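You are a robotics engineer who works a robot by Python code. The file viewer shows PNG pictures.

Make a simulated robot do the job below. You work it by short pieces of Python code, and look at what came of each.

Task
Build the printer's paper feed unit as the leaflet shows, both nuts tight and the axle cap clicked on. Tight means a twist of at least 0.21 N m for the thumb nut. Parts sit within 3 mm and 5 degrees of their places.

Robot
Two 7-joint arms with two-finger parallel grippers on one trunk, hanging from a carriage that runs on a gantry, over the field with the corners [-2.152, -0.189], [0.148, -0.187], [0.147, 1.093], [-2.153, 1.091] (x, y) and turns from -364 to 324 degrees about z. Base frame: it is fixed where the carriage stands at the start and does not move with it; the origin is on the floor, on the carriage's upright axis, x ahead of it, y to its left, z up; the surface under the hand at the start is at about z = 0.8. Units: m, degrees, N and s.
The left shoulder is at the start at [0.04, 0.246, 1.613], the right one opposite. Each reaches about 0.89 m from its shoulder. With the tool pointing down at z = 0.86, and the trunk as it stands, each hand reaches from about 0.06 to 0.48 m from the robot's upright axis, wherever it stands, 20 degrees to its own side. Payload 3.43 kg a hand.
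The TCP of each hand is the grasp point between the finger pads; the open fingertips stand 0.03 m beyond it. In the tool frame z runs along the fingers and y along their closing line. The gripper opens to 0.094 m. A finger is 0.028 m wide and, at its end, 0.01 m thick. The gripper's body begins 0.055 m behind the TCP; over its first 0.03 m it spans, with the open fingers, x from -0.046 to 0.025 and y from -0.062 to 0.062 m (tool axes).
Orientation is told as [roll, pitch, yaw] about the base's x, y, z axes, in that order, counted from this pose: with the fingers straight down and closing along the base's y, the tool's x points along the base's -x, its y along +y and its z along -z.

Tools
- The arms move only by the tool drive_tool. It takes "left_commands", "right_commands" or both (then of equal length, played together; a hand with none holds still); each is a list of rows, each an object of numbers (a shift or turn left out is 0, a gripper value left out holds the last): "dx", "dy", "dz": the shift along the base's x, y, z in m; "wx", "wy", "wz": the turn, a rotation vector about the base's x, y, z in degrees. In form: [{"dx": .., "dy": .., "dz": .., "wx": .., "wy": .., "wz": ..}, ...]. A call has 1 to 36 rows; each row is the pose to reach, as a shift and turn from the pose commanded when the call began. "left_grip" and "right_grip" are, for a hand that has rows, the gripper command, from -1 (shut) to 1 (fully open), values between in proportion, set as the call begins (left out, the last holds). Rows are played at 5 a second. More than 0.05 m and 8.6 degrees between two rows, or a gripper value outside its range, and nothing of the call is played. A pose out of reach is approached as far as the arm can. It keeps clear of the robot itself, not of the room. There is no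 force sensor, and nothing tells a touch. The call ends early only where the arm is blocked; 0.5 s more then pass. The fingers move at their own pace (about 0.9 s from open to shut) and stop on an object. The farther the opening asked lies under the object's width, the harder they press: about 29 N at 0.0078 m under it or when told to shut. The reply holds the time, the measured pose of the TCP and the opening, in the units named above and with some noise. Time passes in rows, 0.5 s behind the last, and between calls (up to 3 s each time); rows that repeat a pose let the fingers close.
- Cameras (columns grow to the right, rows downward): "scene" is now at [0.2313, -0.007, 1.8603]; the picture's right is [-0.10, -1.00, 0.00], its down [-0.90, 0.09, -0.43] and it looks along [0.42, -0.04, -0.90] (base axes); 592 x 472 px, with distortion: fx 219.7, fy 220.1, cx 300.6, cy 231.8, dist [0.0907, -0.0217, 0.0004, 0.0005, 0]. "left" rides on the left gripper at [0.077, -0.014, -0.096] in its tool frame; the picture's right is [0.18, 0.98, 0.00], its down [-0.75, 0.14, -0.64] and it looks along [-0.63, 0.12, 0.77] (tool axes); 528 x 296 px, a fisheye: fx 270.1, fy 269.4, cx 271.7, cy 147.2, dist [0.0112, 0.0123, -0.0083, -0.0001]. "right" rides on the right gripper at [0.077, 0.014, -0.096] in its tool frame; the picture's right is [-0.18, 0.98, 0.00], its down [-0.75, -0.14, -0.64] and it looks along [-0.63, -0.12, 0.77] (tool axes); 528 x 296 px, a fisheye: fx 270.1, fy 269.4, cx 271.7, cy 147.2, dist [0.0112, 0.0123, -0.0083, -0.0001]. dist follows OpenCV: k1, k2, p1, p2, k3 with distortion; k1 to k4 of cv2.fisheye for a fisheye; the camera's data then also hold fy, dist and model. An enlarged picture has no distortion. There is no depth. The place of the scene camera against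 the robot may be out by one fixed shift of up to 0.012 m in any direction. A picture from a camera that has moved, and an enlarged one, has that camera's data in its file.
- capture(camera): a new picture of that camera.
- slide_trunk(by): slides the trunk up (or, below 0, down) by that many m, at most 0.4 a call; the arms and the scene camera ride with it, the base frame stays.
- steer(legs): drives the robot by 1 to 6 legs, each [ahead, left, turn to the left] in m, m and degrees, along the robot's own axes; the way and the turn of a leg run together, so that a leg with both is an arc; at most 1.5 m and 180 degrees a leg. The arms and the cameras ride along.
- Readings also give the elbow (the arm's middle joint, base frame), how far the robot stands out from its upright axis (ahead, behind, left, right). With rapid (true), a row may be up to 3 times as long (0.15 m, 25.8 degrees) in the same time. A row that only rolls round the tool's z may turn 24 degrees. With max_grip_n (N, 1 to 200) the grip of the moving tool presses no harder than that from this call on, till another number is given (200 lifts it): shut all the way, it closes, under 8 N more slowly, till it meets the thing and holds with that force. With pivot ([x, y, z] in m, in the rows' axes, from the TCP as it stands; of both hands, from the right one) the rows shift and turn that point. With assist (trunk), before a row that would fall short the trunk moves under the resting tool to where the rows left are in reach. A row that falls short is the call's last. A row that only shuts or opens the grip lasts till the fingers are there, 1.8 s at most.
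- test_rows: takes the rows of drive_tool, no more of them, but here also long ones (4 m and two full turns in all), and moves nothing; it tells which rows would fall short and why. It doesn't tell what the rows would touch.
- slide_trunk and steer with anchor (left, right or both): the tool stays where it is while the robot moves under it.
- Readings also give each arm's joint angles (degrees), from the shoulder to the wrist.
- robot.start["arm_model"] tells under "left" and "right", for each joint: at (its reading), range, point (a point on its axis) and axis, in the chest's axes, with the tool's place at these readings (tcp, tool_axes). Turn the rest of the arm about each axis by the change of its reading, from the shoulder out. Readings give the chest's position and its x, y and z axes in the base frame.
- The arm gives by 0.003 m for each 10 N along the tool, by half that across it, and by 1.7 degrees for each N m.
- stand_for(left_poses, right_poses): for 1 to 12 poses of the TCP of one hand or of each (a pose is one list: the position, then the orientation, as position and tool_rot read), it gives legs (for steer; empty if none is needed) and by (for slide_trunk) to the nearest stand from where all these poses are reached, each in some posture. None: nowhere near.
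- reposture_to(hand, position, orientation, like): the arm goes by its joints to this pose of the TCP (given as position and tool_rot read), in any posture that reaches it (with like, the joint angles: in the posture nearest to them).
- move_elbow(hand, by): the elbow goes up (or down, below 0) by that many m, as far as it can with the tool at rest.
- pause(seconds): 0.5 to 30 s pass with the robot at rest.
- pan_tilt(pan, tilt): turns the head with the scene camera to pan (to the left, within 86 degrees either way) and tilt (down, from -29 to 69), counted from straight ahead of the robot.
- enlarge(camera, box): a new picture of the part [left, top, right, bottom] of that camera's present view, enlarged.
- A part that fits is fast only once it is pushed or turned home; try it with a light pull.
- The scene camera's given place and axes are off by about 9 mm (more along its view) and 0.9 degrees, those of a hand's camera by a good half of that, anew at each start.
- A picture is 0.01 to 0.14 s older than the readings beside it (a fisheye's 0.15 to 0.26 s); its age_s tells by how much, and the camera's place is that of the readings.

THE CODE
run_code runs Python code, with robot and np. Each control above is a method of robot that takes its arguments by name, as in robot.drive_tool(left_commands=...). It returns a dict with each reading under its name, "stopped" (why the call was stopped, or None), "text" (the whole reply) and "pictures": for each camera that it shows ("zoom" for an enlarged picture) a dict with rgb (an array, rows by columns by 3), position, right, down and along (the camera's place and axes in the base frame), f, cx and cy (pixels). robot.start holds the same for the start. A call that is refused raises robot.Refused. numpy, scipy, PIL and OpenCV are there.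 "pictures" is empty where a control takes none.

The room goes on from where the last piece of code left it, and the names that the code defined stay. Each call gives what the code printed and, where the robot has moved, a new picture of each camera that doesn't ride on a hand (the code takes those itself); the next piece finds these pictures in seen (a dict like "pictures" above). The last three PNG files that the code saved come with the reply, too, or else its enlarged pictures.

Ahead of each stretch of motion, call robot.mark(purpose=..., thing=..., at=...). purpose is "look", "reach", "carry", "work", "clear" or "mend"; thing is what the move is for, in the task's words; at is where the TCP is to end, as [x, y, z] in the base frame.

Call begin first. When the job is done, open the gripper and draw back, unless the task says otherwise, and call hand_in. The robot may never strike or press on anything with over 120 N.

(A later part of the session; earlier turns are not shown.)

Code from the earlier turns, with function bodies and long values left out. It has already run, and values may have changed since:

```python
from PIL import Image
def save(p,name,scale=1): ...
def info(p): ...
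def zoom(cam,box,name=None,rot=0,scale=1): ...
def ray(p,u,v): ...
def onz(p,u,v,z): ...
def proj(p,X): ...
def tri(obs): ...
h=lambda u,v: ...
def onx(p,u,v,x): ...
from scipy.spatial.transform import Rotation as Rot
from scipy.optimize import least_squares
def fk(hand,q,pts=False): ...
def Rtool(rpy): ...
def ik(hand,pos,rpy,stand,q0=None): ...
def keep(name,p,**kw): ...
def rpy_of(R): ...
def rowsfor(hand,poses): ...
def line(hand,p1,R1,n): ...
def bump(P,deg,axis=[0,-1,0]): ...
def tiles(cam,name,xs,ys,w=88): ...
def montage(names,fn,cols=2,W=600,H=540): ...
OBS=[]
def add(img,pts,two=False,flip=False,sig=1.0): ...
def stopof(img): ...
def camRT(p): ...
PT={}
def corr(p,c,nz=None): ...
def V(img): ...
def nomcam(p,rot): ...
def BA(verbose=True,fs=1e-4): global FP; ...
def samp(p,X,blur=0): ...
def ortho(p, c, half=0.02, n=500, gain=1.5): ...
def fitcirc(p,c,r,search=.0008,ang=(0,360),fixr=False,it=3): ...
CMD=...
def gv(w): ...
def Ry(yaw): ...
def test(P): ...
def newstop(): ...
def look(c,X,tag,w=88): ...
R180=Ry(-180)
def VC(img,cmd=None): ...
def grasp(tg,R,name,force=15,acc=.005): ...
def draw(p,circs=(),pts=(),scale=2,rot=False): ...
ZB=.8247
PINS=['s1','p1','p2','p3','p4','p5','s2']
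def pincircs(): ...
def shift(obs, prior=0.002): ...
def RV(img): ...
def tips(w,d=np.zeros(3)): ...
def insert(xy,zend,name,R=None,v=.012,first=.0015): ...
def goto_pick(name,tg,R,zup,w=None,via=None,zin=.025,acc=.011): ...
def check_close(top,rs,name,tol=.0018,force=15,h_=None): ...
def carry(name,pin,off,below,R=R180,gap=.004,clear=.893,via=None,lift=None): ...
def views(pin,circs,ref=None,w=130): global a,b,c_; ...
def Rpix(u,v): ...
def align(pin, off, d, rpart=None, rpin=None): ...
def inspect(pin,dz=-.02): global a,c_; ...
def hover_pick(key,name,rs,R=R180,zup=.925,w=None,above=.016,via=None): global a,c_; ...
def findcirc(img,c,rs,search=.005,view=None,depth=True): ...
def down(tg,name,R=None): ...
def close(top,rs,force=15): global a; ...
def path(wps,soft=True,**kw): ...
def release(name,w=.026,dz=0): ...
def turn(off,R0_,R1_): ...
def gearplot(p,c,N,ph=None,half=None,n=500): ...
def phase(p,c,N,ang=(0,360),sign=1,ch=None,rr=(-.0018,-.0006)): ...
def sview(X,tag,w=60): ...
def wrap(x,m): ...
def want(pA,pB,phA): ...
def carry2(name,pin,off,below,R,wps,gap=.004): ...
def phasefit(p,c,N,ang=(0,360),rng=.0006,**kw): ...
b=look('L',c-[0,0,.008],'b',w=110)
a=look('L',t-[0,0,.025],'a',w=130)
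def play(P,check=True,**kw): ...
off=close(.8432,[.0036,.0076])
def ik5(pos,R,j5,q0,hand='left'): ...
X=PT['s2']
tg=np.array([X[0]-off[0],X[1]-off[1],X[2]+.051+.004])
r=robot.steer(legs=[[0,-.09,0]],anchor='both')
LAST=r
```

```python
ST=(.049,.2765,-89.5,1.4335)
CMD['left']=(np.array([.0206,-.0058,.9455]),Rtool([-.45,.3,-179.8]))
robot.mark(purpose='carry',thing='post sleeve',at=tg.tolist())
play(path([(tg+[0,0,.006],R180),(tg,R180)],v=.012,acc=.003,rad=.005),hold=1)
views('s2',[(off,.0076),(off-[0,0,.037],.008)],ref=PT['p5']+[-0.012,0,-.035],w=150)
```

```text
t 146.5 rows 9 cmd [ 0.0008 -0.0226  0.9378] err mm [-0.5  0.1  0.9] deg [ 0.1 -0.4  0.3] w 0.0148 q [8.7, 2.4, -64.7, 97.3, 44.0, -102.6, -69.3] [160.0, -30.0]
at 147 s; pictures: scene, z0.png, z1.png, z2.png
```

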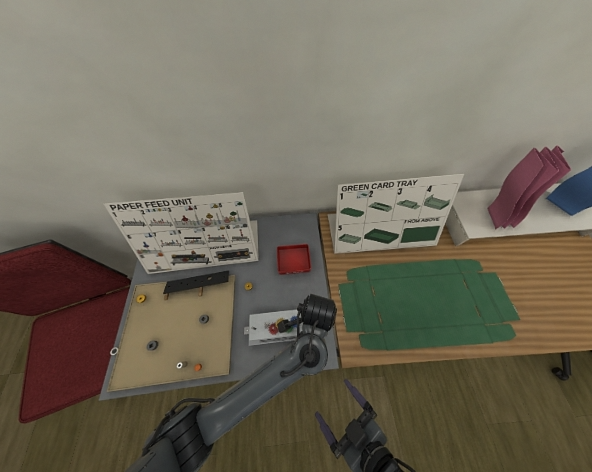

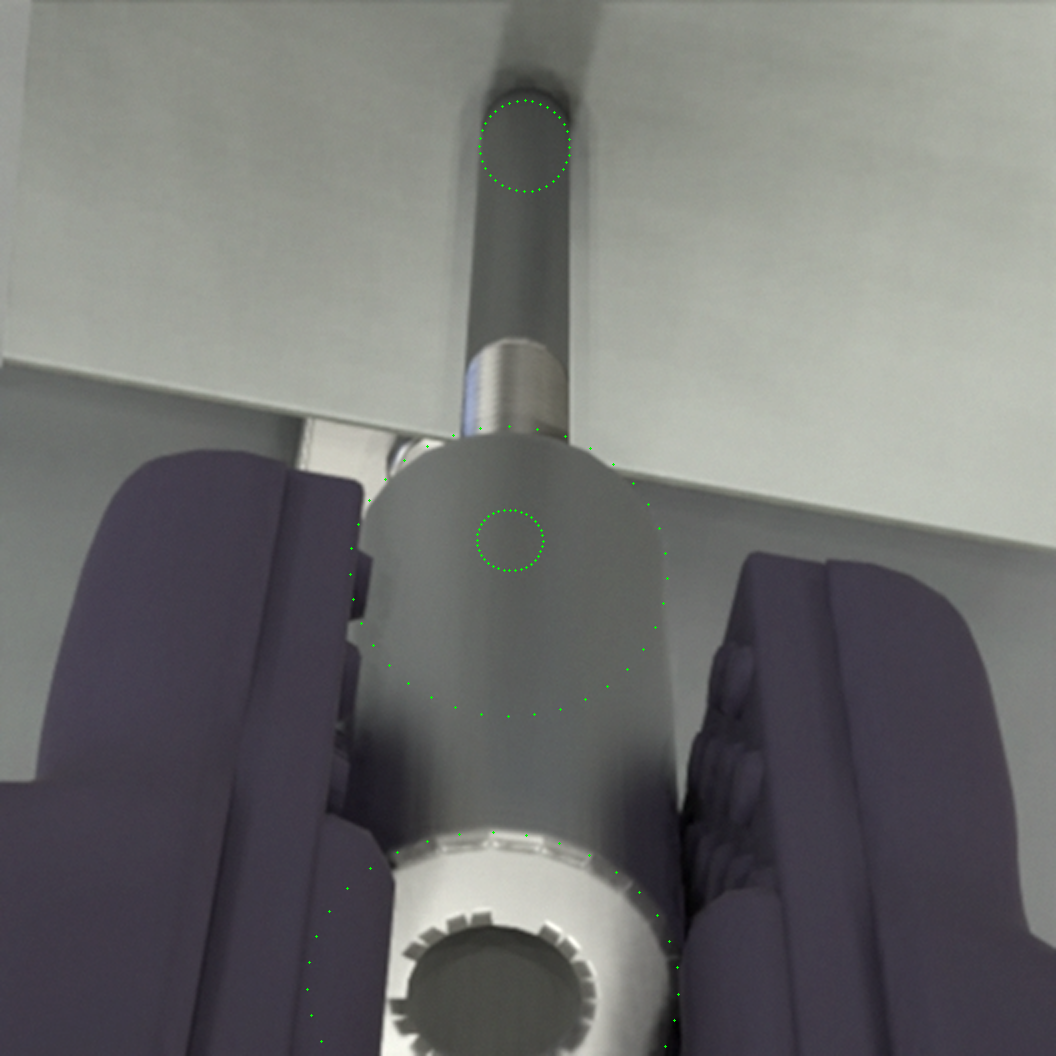

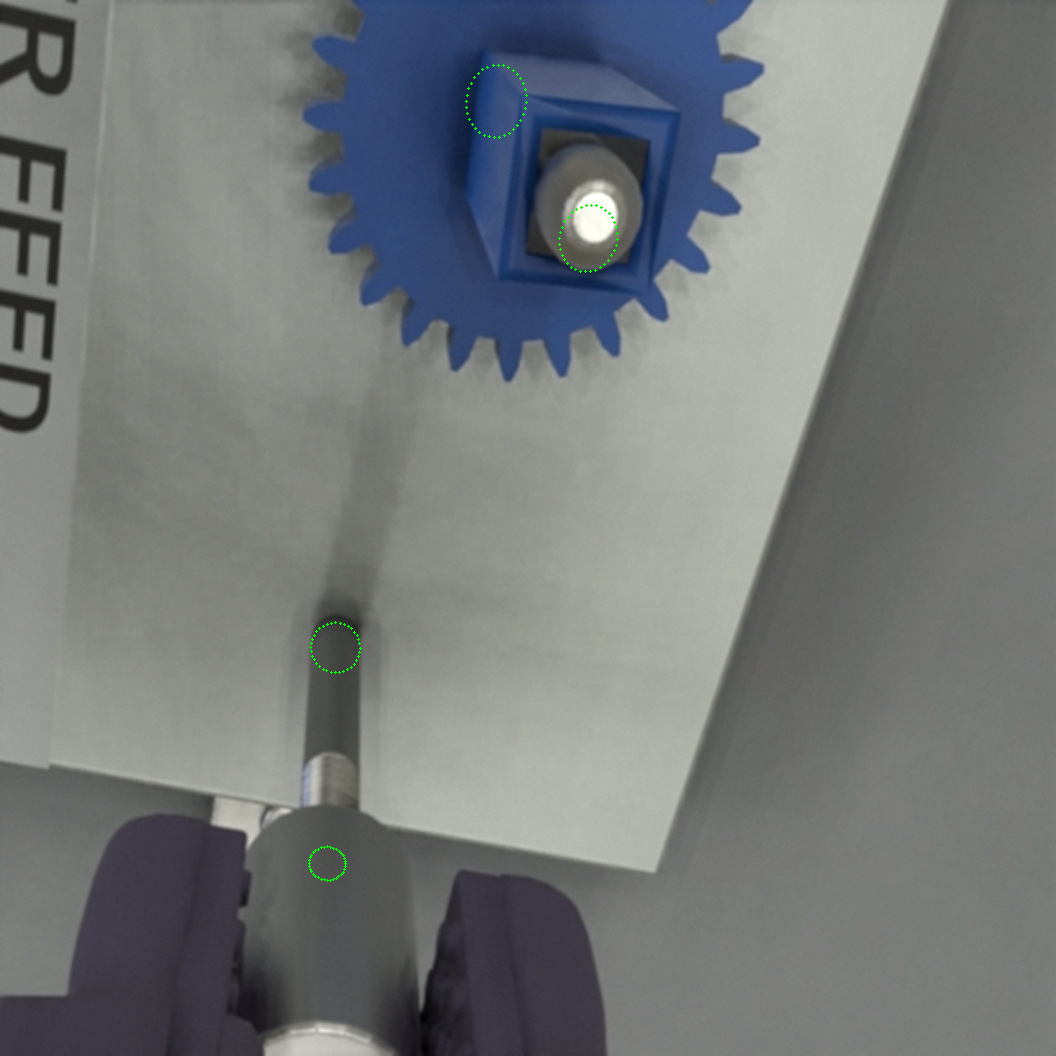

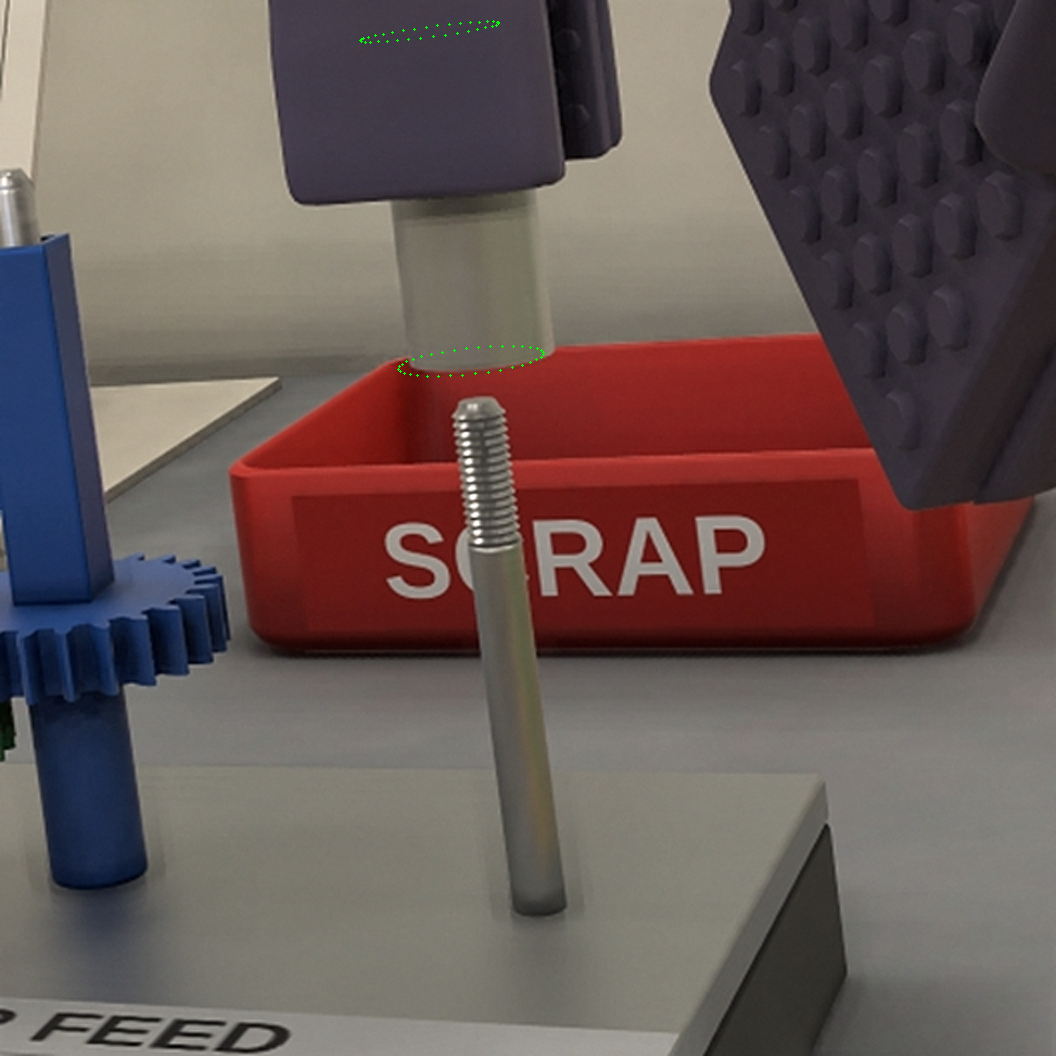

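```python
d=shift([(VC(b),'p5',594,217),(VC(b),'s2b',335,641),(VC(a),'s2b',525,136),(VC(b),'fC',655,871),(VC(b),'fD',-130,760)][:4])
xy=align('s2',off,d,(480,356),(478,401))
def rebase(er): CMD['left']=(CMD['left'][0],Rot.from_rotvec(np.radians(er)).as_matrix()@CMD['left'][1])
rebase([.05,-.3,.2])
insert(xy+[.0003,0],.8758,'post sleeve',R=R180)
inspect('s2',-.03)
```

```text
shift mm [1.19 0.13 1.1 ] res [-0.4  0.4  0.3 -0.2  0.1 -1.   0.2  1.4]
left view: move [1.19 0.13]
side view: lateral 0.83 (left view says 1.17 ) gap 5.02 pin seen off [-0.26 -0.08 -0.64] bottom below TCP 48.9
both: move [0.83 0.13]
t 149.2 rows 12 cmd [ 0.0019 -0.0225  0.8758] err mm [-1.2  0.7  1.6] deg [ 0.1  0.2 -0.2] w 0.0147 q [1.5, -2.2, -56.5, 87.8, 40.4, -90.4, -74.8] [210.0, -60.0]
at 149 s; pictures: scene, z0.png
```

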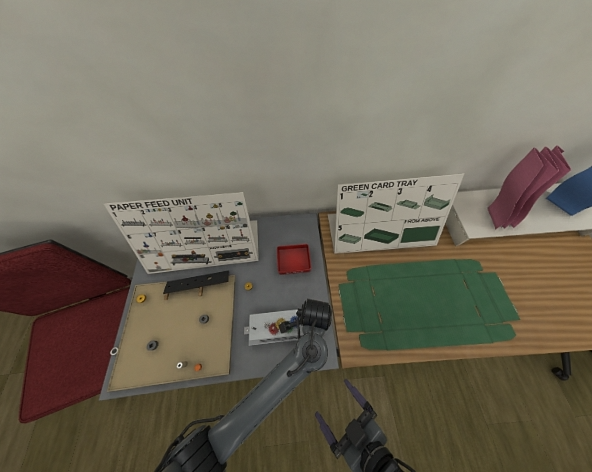

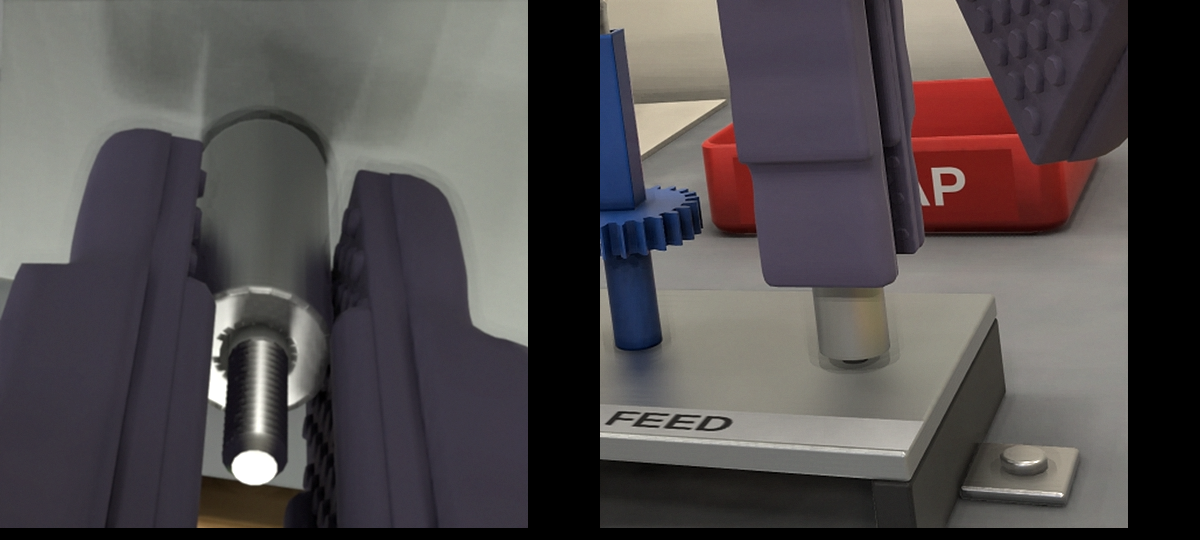

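```python
release('post sleeve',w=.029,dz=.0015)
t=CMD['left'][0];X=PT['so1']
print(test(path([([t[0],t[1],.955],R180),([.25,0,.945],R180),([X[0],X[1],.92],R180),([X[0],X[1],.857],R180)])))
c=hover_pick('so1','post sleeve',[.0036,.0077],zup=.955,via=[([.25,0,.945],R180)])
print(test(path([(np.r_[c[:2],.857],R180)],v=.015)))
```

```text
left hand would fall short: row 17, 18, 19 (row 17: the arm would meet the robot's body; short by 0.017 m and 0.0 degrees; another posture of the arm reaches the last pose; with assist the robot looks for a place from which the rows are in reach)
t 154.0 rows 20 cmd [0.4237 0.0556 0.8895] err mm [-0.1 -0.3  0.3] deg [-0.1  0.2 -0.3] w 0.0288 q [-24.2, -9.2, 18.1, 115.5, 49.4, -89.5, -160.5] [20.0, -350.0]
  circ [0.424  0.0553 0.8435] D 7.08 q 1.0
  circ [0.4242 0.0556 0.8435] D 15.13 q 0.71
  by size [0.4229 0.0553 0.8412]
moved mm [ 0.4 -0.1  0. ]
left hand would fall short: row 2, 3, 4, 5 (row 2: the arm would meet the robot's body; short by 0.007 m and 0.0 degrees; another posture of the arm reaches the last pose; with assist the robot looks for a place from which the rows are in reach)
at 154 s; pictures: scene, z0.png
```

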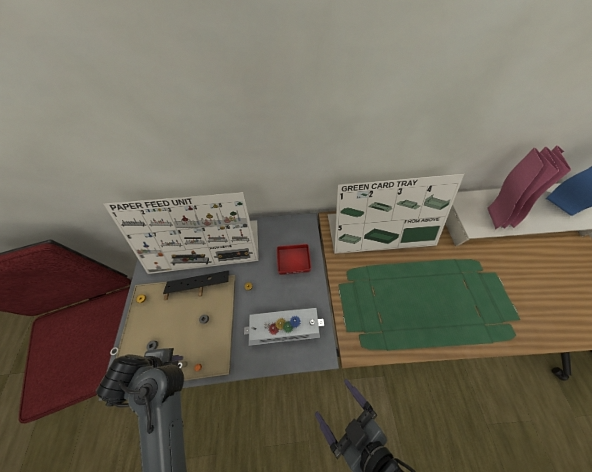

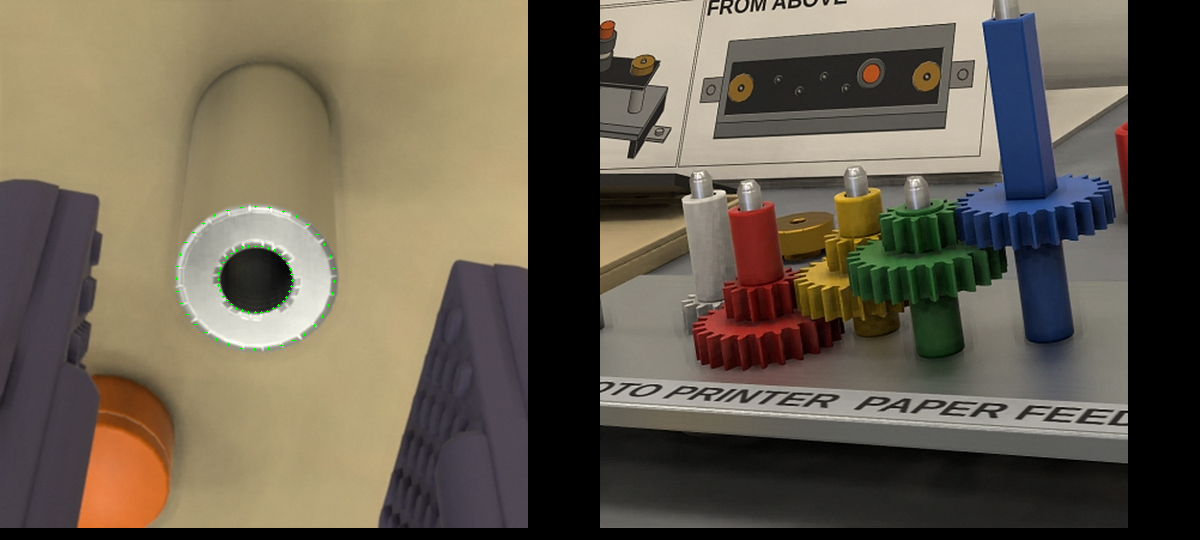

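```python
q=np.array(LAST['left_joint angles']);print(LAST['left_elbow'])
for j5 in [49,35,20,5,-10,-25,-40,-55]:
    q,el,e=ik5(CMD['left'][0],R180,j5,q);q2,el2,e2=ik5(np.r_[c[:2],.857],R180,j5,q);print(j5,q.round(0),el,round(e,2),q2.round(0))
```

```text
[0.2517, 0.3496, 1.113]
49 [ -24.   -9.   18.  115.   49.  -89. -160.] [0.2511 0.3475 1.1143] 0.0 [ -19.  -16.   25.  109.   49.  -83. -168.]
35 [ -25.  -11.   21.  116.   35.  -89. -150.] [0.2391 0.352  1.1177] 0.0 [ -21.  -16.   26.  110.   35.  -83. -155.]
20 [ -25.  -14.   25.  117.   20.  -88. -139.] [0.2283 0.3537 1.1205] 0.0 [ -23.  -16.   28.  111.   20.  -83. -142.]
5 [ -25.  -15.   30.  117.    5.  -88. -128.] [0.2196 0.3519 1.1218] 0.0 [ -24.  -16.   30.  111.    5.  -83. -129.]
-10 [ -24.  -17.   34.  117.  -10.  -88. -118.] [0.2133 0.3466 1.1216] 0.0 [ -24.  -15.   33.  111.  -10.  -83. -117.]
-25 [ -22.  -18.   39.  117.  -25.  -88. -107.] [0.2095 0.338  1.1197] 0.0 [ -23.  -14.   36.  111.  -25.  -83. -104.]
-40 [-20. -18.  43. 116. -40. -89. -97.] [0.2082 0.3263 1.1166] 0.0 [-22. -12.  38. 110. -40. -83. -90.]
-55 [-17. -19.  48. 114. -55. -90. -86.] [0.209  0.3113 1.1126] 0.0 [-22. -10.  39. 108. -55. -82. -76.]
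at 154 s; pictures: none, as the robot has not moved
```

```python
REM=dict(so1=(.4237,.0555,.857),cap=(.379,.068,.84),s2=(.001,-.022,.89),s2h=(.001,-.022,.935),p5h=(.058,-.028,.965),s1=(.196,-.022,.89),plate=(.41,-.2,.85),nut1=(.227,-.173,.832),nut2=(.605,-.168,.84),rol2=(.534,-.011,.84),ring=(.6545,-.01,.83))
for ST in [(.049,.2765,-89.5,1.4335),(.049,.32,-89.5,1.41),(.08,.32,-89.5,1.41),(.08,.33,-89.5,1.39),(.10,.33,-89.5,1.39)]:
    out=[]
    for k,p in REM.items():
        q,el,e=ik5(p,R180,10,np.array([0,0,0,90,10,-90,-80.]));out.append(f'{k}:{q[0]:.0f},{q[1]:.0f},e{q[3]:.0f},w{q[5]:.0f},r{q[6]:.0f}'+('!' if e>1 else ''))
    print(ST,' '.join(out))
ST=(.049,.2765,-89.5,1.4335)
```

```text
(0.049, 0.2765, -89.5, 1.4335) so1:-23,-16,e111,w-83,r-133 cap:-29,-15,e111,w-78,r-126 s2:0,0,e93,w-93,r-49 s2h:1,1,e99,w-100,r-48 p5h:-2,6,e110,w-105,r-54 s1:-18,8,e110,w-91,r-76 plate:11,2,e73,w-84,r-114 nut1:5,-2,e77,w-83,r-90 nut2:21,12,e54,w-78,r-137 rol2:-5,-5,e92,w-85,r-142 ring:7,7,e72,w-81,r-155
(0.049, 0.32, -89.5, 1.41) so1:-20,-10,e111,w-89,r-127 cap:-26,-9,e112,w-85,r-119 s2:4,-3,e90,w-96,r-53 s2h:5,-3,e97,w-103,r-52 p5h:3,2,e107,w-108,r-58 s1:-11,6,e108,w-96,r-78 plate:19,3,e67,w-85,r-112 nut1:12,-3,e72,w-85,r-90 nut2:27,15,e47,w-78,r-134 rol2:-2,-1,e91,w-89,r-137 ring:9,9,e71,w-84,r-150
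(0.08, 0.32, -89.5, 1.41) so1:-23,-8,e113,w-88,r-120 cap:-28,-6,e113,w-84,r-112 s2:6,-6,e86,w-95,r-51 s2h:8,-6,e92,w-102,r-50 p5h:5,-1,e103,w-108,r-55 s1:-9,6,e107,w-96,r-73 plate:18,2,e68,w-86,r-109 nut1:13,-4,e71,w-84,r-87 nut2:24,12,e54,w-80,r-131 rol2:-4,-3,e94,w-89,r-133 ring:7,6,e77,w-85,r-147
(0.08, 0.33, -89.5, 1.39) so1:-22,-7,e115,w-92,r-119 cap:-27,-5,e115,w-88,r-110 s2:8,-7,e88,w-98,r-51 s2h:9,-7,e94,w-105,r-50 p5h:7,-2,e104,w-111,r-56 s1:-7,5,e108,w-100,r-73 plate:19,2,e70,w-89,r-108 nut1:14,-4,e72,w-87,r-87 nut2:25,12,e56,w-83,r-130 rol2:-4,-2,e96,w-92,r-132 ring:7,7,e79,w-88,r-146
(0.1, 0.33, -89.5, 1.39) so1:-24,-6,e116,w-92,r-115 cap:-28,-3,e116,w-88,r-105 s2:9,-9,e84,w-97,r-50 s2h:10,-9,e90,w-104,r-49 p5h:8,-4,e102,w-110,r-54 s1:-6,5,e107,w-100,r-71 plate:18,2,e70,w-89,r-106 nut1:15,-5,e71,w-87,r-84 nut2:23,11,e59,w-84,r-128 rol2:-5,-3,e98,w-92,r-129 ring:5,5,e82,w-89,r-144
at 154 s; pictures: none, as the robot has not moved
```

```python
for ST in [(.065,.33,-89.5,1.4335),(.075,.325,-89.5,1.4335),(.075,.335,-89.5,1.4335)]:
    out=[]
    for k,p in REM.items():
        q,el,e=ik5(p,R180,10,np.array([0,0,0,90,10,-90,-80.]));out.append(f'{k}:{q[0]:.0f},{q[1]:.0f},e{q[3]:.0f},w{q[5]:.0f},r{q[6]:.0f}'+('!' if e>1 else ''))
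    print(ST,' '.join(out))
```

```text
(0.065, 0.33, -89.5, 1.4335) so1:-20,-9,e107,w-85,r-124 cap:-24,-8,e107,w-81,r-116 s2:6,-6,e83,w-91,r-53 s2h:7,-5,e90,w-99,r-52 p5h:4,-0,e101,w-104,r-58 s1:-9,4,e102,w-93,r-77 plate:21,2,e60,w-81,r-111 nut1:16,-5,e64,w-80,r-89 nut2:30,15,e40,w-72,r-133 rol2:-1,-2,e87,w-85,r-135 ring:10,9,e67,w-80,r-148
(0.075, 0.325, -89.5, 1.4335) so1:-21,-9,e108,w-85,r-122 cap:-26,-7,e108,w-81,r-114 s2:6,-7,e82,w-91,r-52 s2h:7,-6,e89,w-98,r-51 p5h:4,-1,e100,w-104,r-56 s1:-9,5,e103,w-93,r-75 plate:20,2,e62,w-81,r-110 nut1:15,-5,e65,w-80,r-88 nut2:27,13,e44,w-74,r-132 rol2:-2,-3,e88,w-85,r-134 ring:9,7,e70,w-81,r-148
(0.075, 0.335, -89.5, 1.4335) so1:-20,-8,e107,w-85,r-121 cap:-24,-7,e107,w-82,r-113 s2:7,-8,e81,w-91,r-53 s2h:8,-7,e88,w-98,r-52 p5h:5,-2,e99,w-104,r-57 s1:-7,4,e101,w-93,r-76 plate:22,2,e59,w-80,r-110 nut1:17,-5,e62,w-79,r-88 nut2:30,14,e40,w-73,r-132 rol2:-1,-2,e87,w-85,r-133 ring:10,8,e68,w-81,r-147
at 154 s; pictures: none, as the robot has not moved
```

```python
robot.mark(purpose='reach',thing='post sleeve',at=CMD['left'][0].tolist())
r=robot.steer(legs=[[-.052,.009,0]],anchor='both');print(r['text']);LAST=r;ST=(.058,.328,-89.5,1.4335)
print(test(path([(np.r_[c[:2],.857],R180)],v=.015)))
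s=newstop();a=look('L',PT['so1'],'a');c=findcirc(a,PT['so1'],[.00355,.0076])
```

```text
time: 155.6
left_position: [0.425, 0.0572, 0.8901]
left_tool_rot: [0.1, -0.3, 179.7]
left_gripper_width: 0.0288
left_joint angles: [-18.9, -2.7, 11.6, 110.4, 49.3, -92.0, -151.9]
left_elbow: [0.2945, 0.3704, 1.1019]
right_position: [-0.0386, 0.1884, 0.9443]
right_tool_rot: [0.4, -46.9, -56.0]
right_gripper_width: 0.0941
right_joint angles: [-47.0, 39.9, -46.7, 127.0, 27.5, -19.0, -3.5]
right_elbow: [-0.3897, 0.4728, 1.23]
trunk travel left (down, up): [-0.586, 0.195]
robot x, y, heading: [0.0578, 0.3264, -89.5]
stands out: [0.326, 0.226, 0.468, 0.527]
chest position: [0.06, 0.329, 1.4326]
chest axes: [[0.0085, -1.0, -0.0005], [1.0, 0.0085, 0.0003], [-0.0003, -0.0005, 1.0]]
head pan, tilt: [-5.6, 64.8]
every row is in reach
  circ [0.4258 0.0555 0.8435] D 7.11 q 1.0
  circ [0.4259 0.0558 0.8435] D 15.22 q 0.74
  by size [0.426  0.0557 0.8437]
at 156 s; pictures: scene, 380_zoom.png
```

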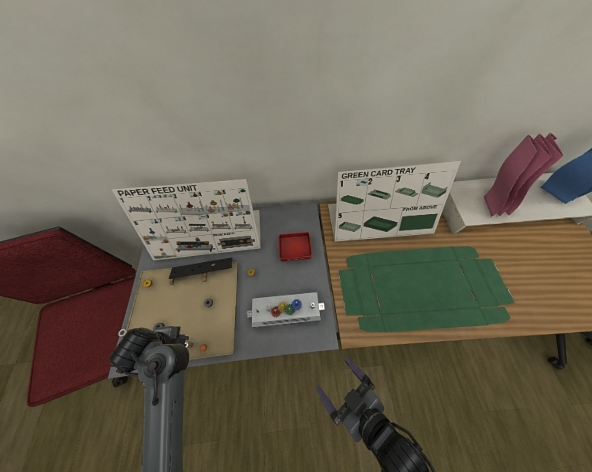

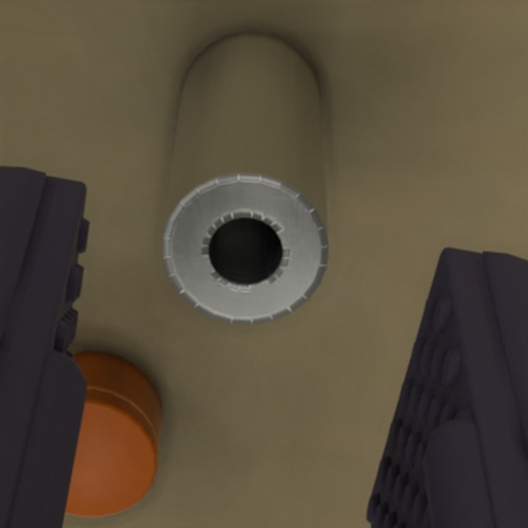

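```python
down([.4240,.0554,.8572],'post sleeve')
off=check_close(.8432,[.00355,.0076],'post sleeve',tol=.0025)
```

```text
t 157.3 rows 8 cmd [0.424  0.0554 0.8572] err mm [0.4 0.2 0.1] deg [-0.2  0.3 -0.3] w 0.0288 q [-16.4, -9.4, 18.5, 105.1, 41.0, -85.4, -152.1] [180.0, -80.0]
  circ [0.4235 0.0543 0.8432] D 7.15 q 1.0
  circ [0.4234 0.0543 0.8432] D 14.66 q 0.86
  by size [0.422  0.0541 0.8412]
before [ -0.56  -1.08 -14.  ]
t 158.7 rows 1 cmd [0.424  0.0554 0.8572] err mm [0.3 0.3 0. ] deg [-0.2  0.3 -0.3] w 0.0151 q [-16.4, -9.4, 18.5, 105.1, 41.0, -85.4, -152.1] [180.0, -80.0]
  circ [0.4231 0.0553 0.8432] D 7.16 q 1.0
  circ [0.4234 0.0553 0.8432] D 15.27 q 0.4
  by size [0.4237 0.0553 0.8439]
held [ -0.83  -0.13 -14.  ]
at 159 s; pictures: scene, z0.png
```

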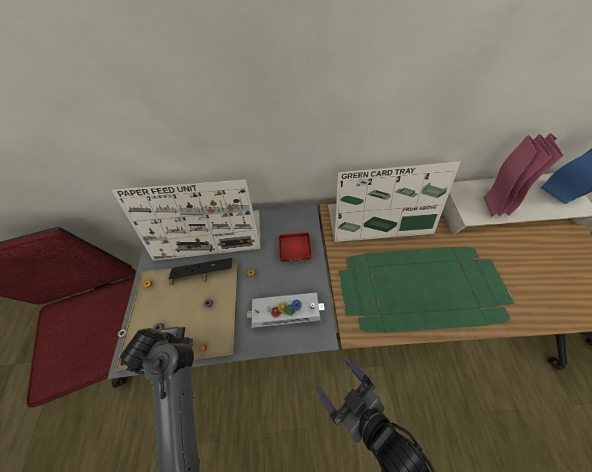

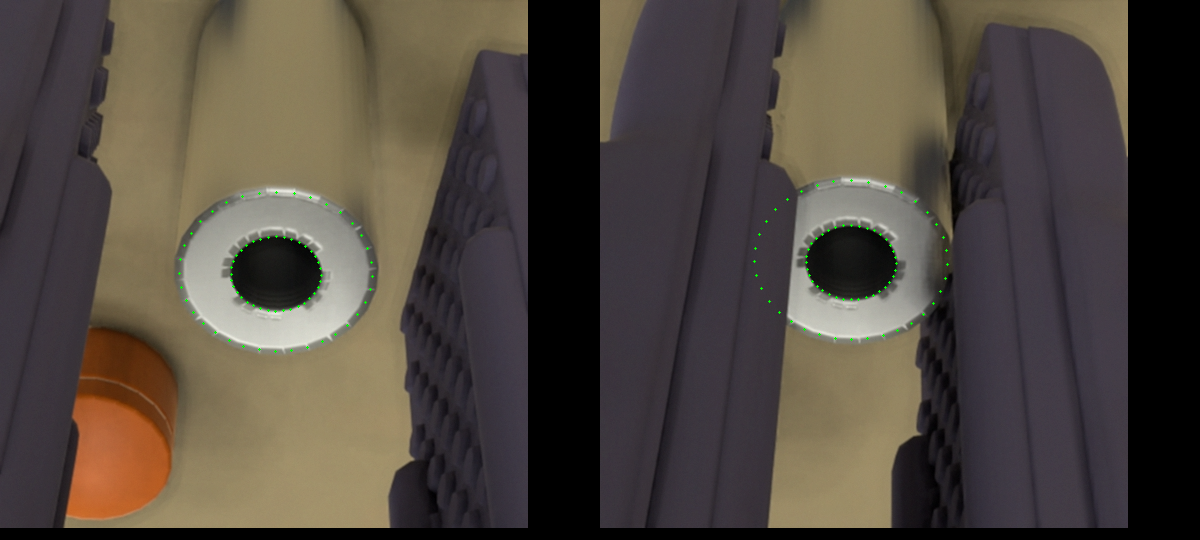

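```python
rebase([-.1,.22,-.22]);D0=np.array([.0003,-.0003,-.0005])
t=CMD['left'][0]
carry2('post sleeve','s1',off,-off[2]+.037,R180,[([t[0],t[1],.91],R180),([.27,-.005,.947],R180)])
views('s1',[(off,.0076),(off-[0,0,.037],.008)],ref=PT['s1']+[0.015,0,-.04],w=150)
```

```text
t 161.8 rows 15 cmd [ 0.1974 -0.0223  0.9371] err mm [-1.   1.3  1.9] deg [-0.1  0.1 -0.2] w 0.0151 q [-3.4, 12.1, -35.2, 109.2, 40.9, -102.1, -94.7] [130.0, -50.0]
at 162 s; pictures: scene, z0.png, z1.png, z2.png
```

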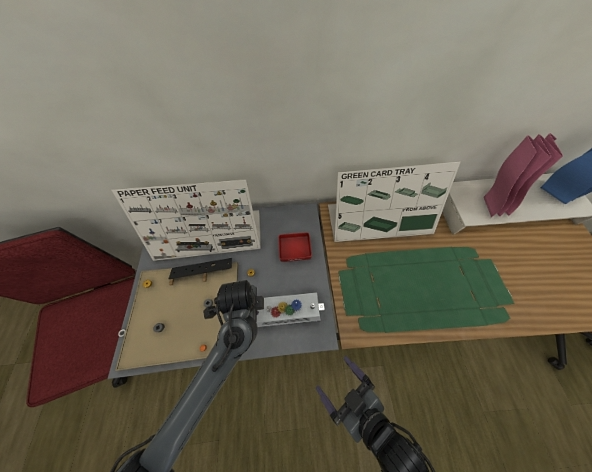

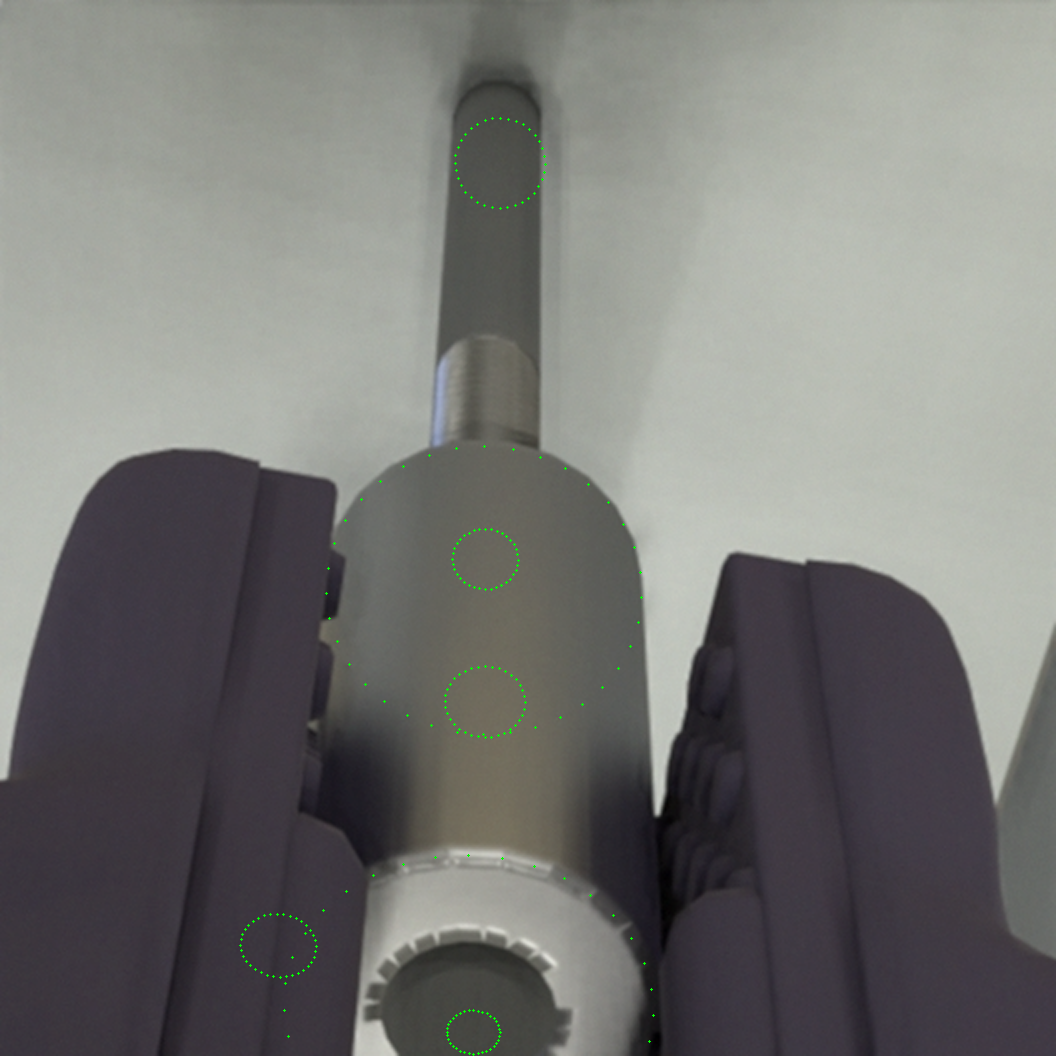

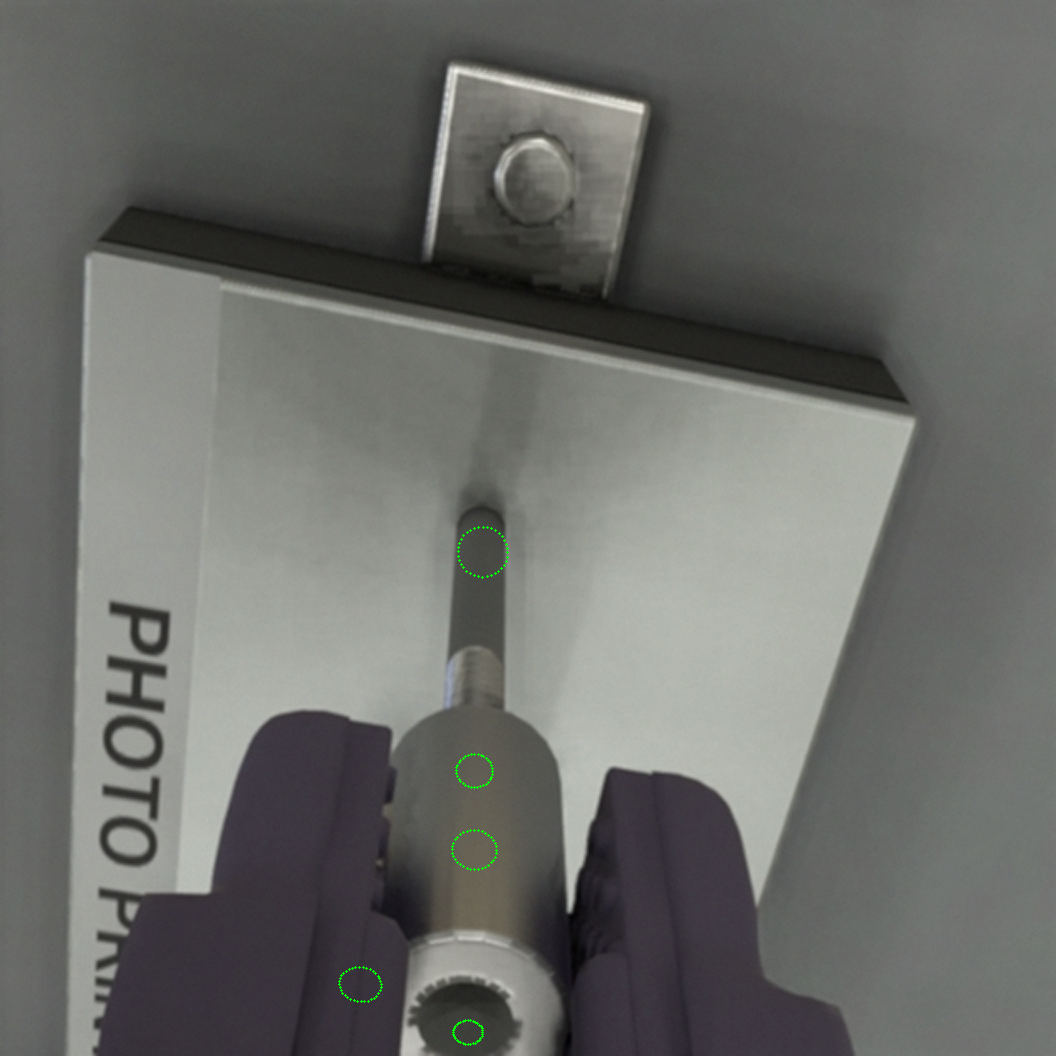

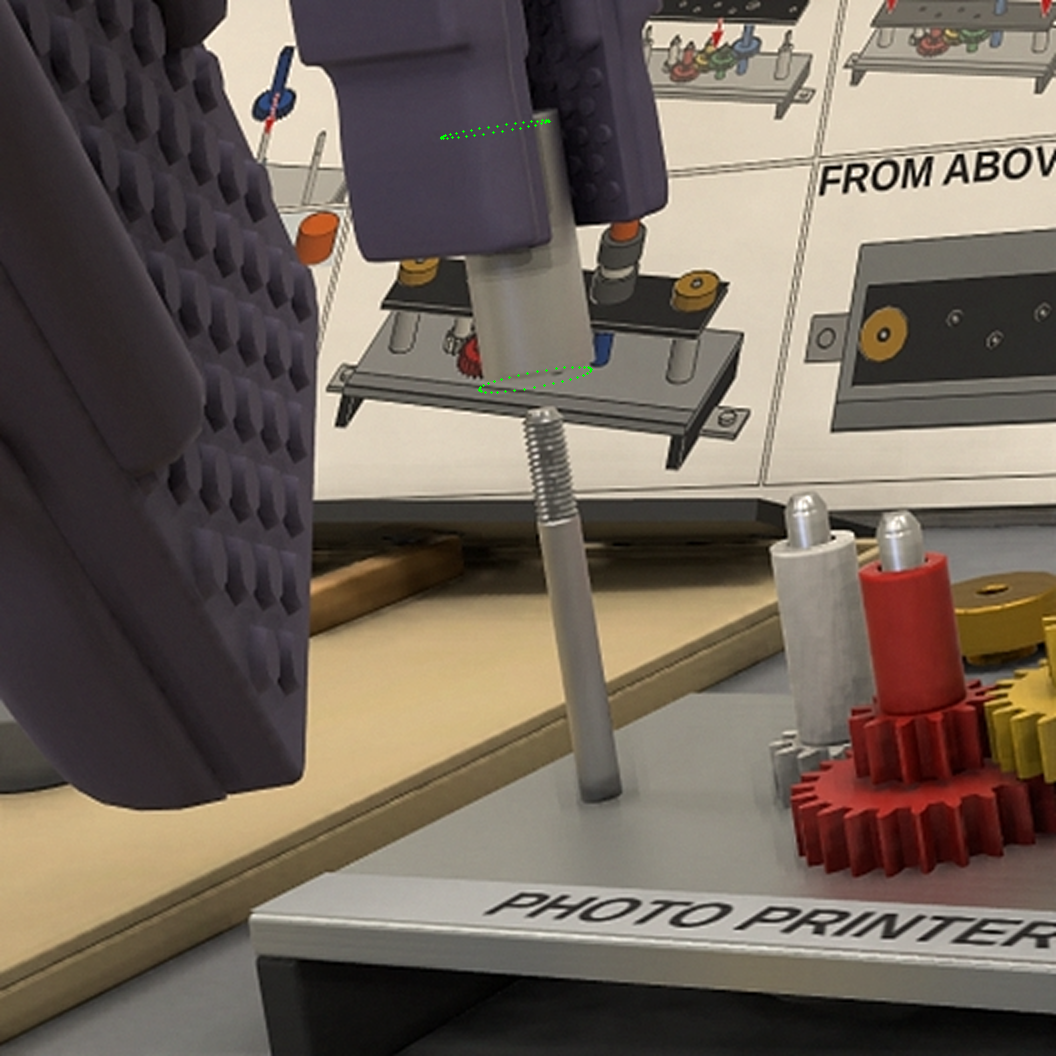

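```python
d=shift([(VC(b),'fA',89,252),(VC(b),'s1b',481,531),(VC(a),'s1b',497,126),(VC(b),[PT['fA'][0],PT['fC'][1],ZB],917,418)])
xy=align('s1',off,d,(539,371),(542,410))
t=CMD['left'][0];xy=t[:2]+np.clip(xy-t[:2],-.0012,.0012)+[.0002,0]
insert(xy,.8752,'post sleeve')
inspect('s1',-.03)
```

```text
shift mm [ 2.28  0.35 -2.05] res [ 0.2 -0.2 -0.3 -0.4 -0.5 -1.   1.   2.5]
left view: move [1.98 0.65]
side view: lateral 0.45 (left view says 1.89 ) gap 5.73 pin seen off [-0.18 -0.17 -0.66] bottom below TCP 50.8
both: move [0.02 0.65]
t 164.5 rows 12 cmd [ 0.1976 -0.0216  0.8752] err mm [-0.6  1.4  0.8] deg [-0.1  0.1 -0.2] w 0.0151 q [-7.4, 4.3, -28.2, 99.1, 38.3, -90.5, -100.6] [170.0, -310.0]
at 164 s; pictures: scene, z0.png
```

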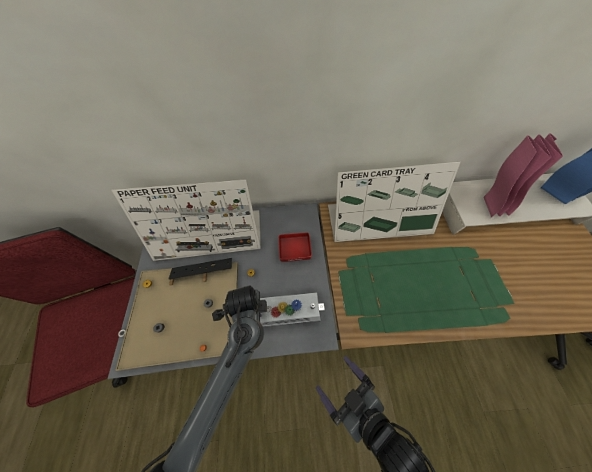

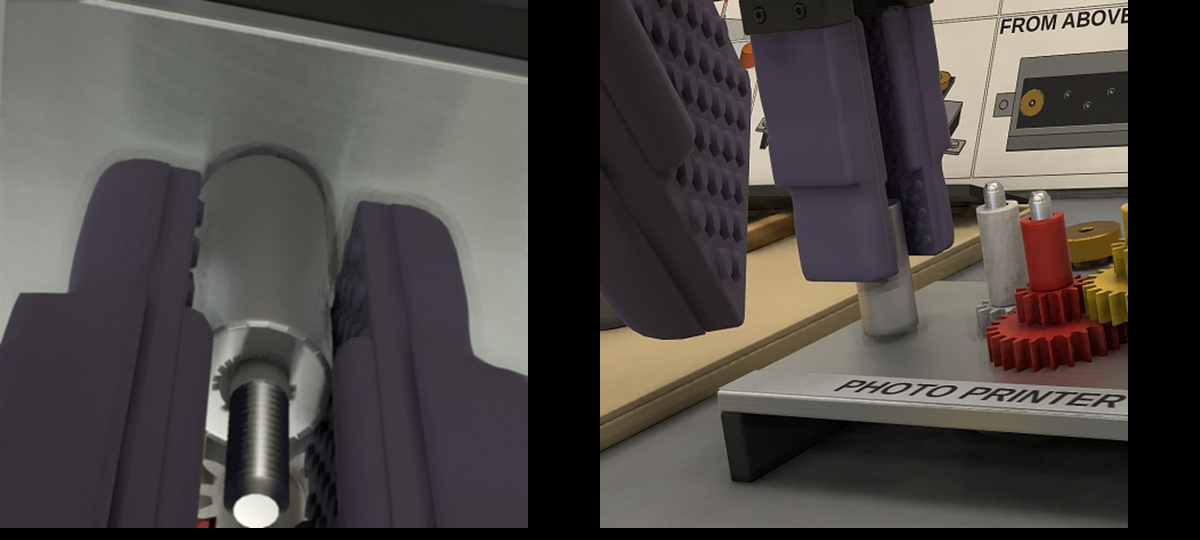

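```python
ctr=(PT['s1']+PT['s2'])/2;ctr[2]=0
HM={k:np.r_[PT[k][:2],0]-ctr for k in PINS}
hob=[(V(o[0]),o[1][2:],o[2],o[3]) for o in OBS if o[1].startswith('h_')];cob=[(V(o[0]),o[1],o[2],o[3]) for o in OBS if o[1].startswith('pc')]
CS=dict(pcA=(-1,1),pcB=(-1,-1),pcC=(1,1),pcD=(1,-1))
def f(x):
    R=Rot.from_rotvec(x[3:6]).as_matrix()
    return np.r_[np.concatenate([proj(p,x[:3]+R@HM[k])[0]-[u,v] for p,k,u,v in hob]),np.concatenate([(proj(p,x[:3]+R@[CS[k][0]*x[6],CS[k][1]*x[7]+x[8],0])[0]-[u,v])*.5 for p,k,u,v in cob])]
s=least_squares(f,[.414,-.209,.82,.4,0,.1,.112,.026,0],x_scale=1e-3,loss='soft_l1');PX=s.x;print(PX,np.abs(s.fun).max().round(1),np.sqrt((s.fun**2).mean()).round(2))
PRm=Rot.from_rotvec(PX[3:6]).as_matrix();print(PRm,Rot.from_matrix(PRm).as_euler('xyz',degrees=True))
for k in CS: print(k,PX[:3]+PRm@[CS[k][0]*PX[6],CS[k][1]*PX[7]+PX[8],0])
n,sv=sview([.3,-.23,.81],'p',90)
def box(c,R,hl,hw,th=.004): return [c+R@[i*hl,j*hw,-k*th] for i in(-1,1) for j in(-1,1) for k in(0,1)]
Image.fromarray(draw(sv,[],box(PX[:3],PRm,PX[6],PX[7])+[[.19,-.2617,.805],[.4,-.2617,.805]])).save('z0.png')
Image.fromarray(draw(V('R1a'),[],box(PX[:3],PRm,PX[6],PX[7]))).save('z1.png');Image.fromarray(draw(V('R2a'),[],box(PX[:3],PRm,PX[6],PX[7]),rot=True)).save('z2.png')
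```

```text
[ 0.4145 -0.2081  0.8209  0.3846 -0.0193  0.1061  0.1114  0.0262  0.0002] 1.2 0.43
[[ 0.9943 -0.1069  0.0014]
 [ 0.0996  0.9215 -0.3754]
 [ 0.0389  0.3734  0.9268]] [21.944  -2.2283  5.7209]
pcA [ 0.3009 -0.1949  0.8264]
pcB [ 0.3065 -0.2432  0.8068]
pcC [ 0.5225 -0.1727  0.8351]
pcD [ 0.5281 -0.221   0.8155]
at 164 s; pictures: z0.png, z1.png, z2.png
```

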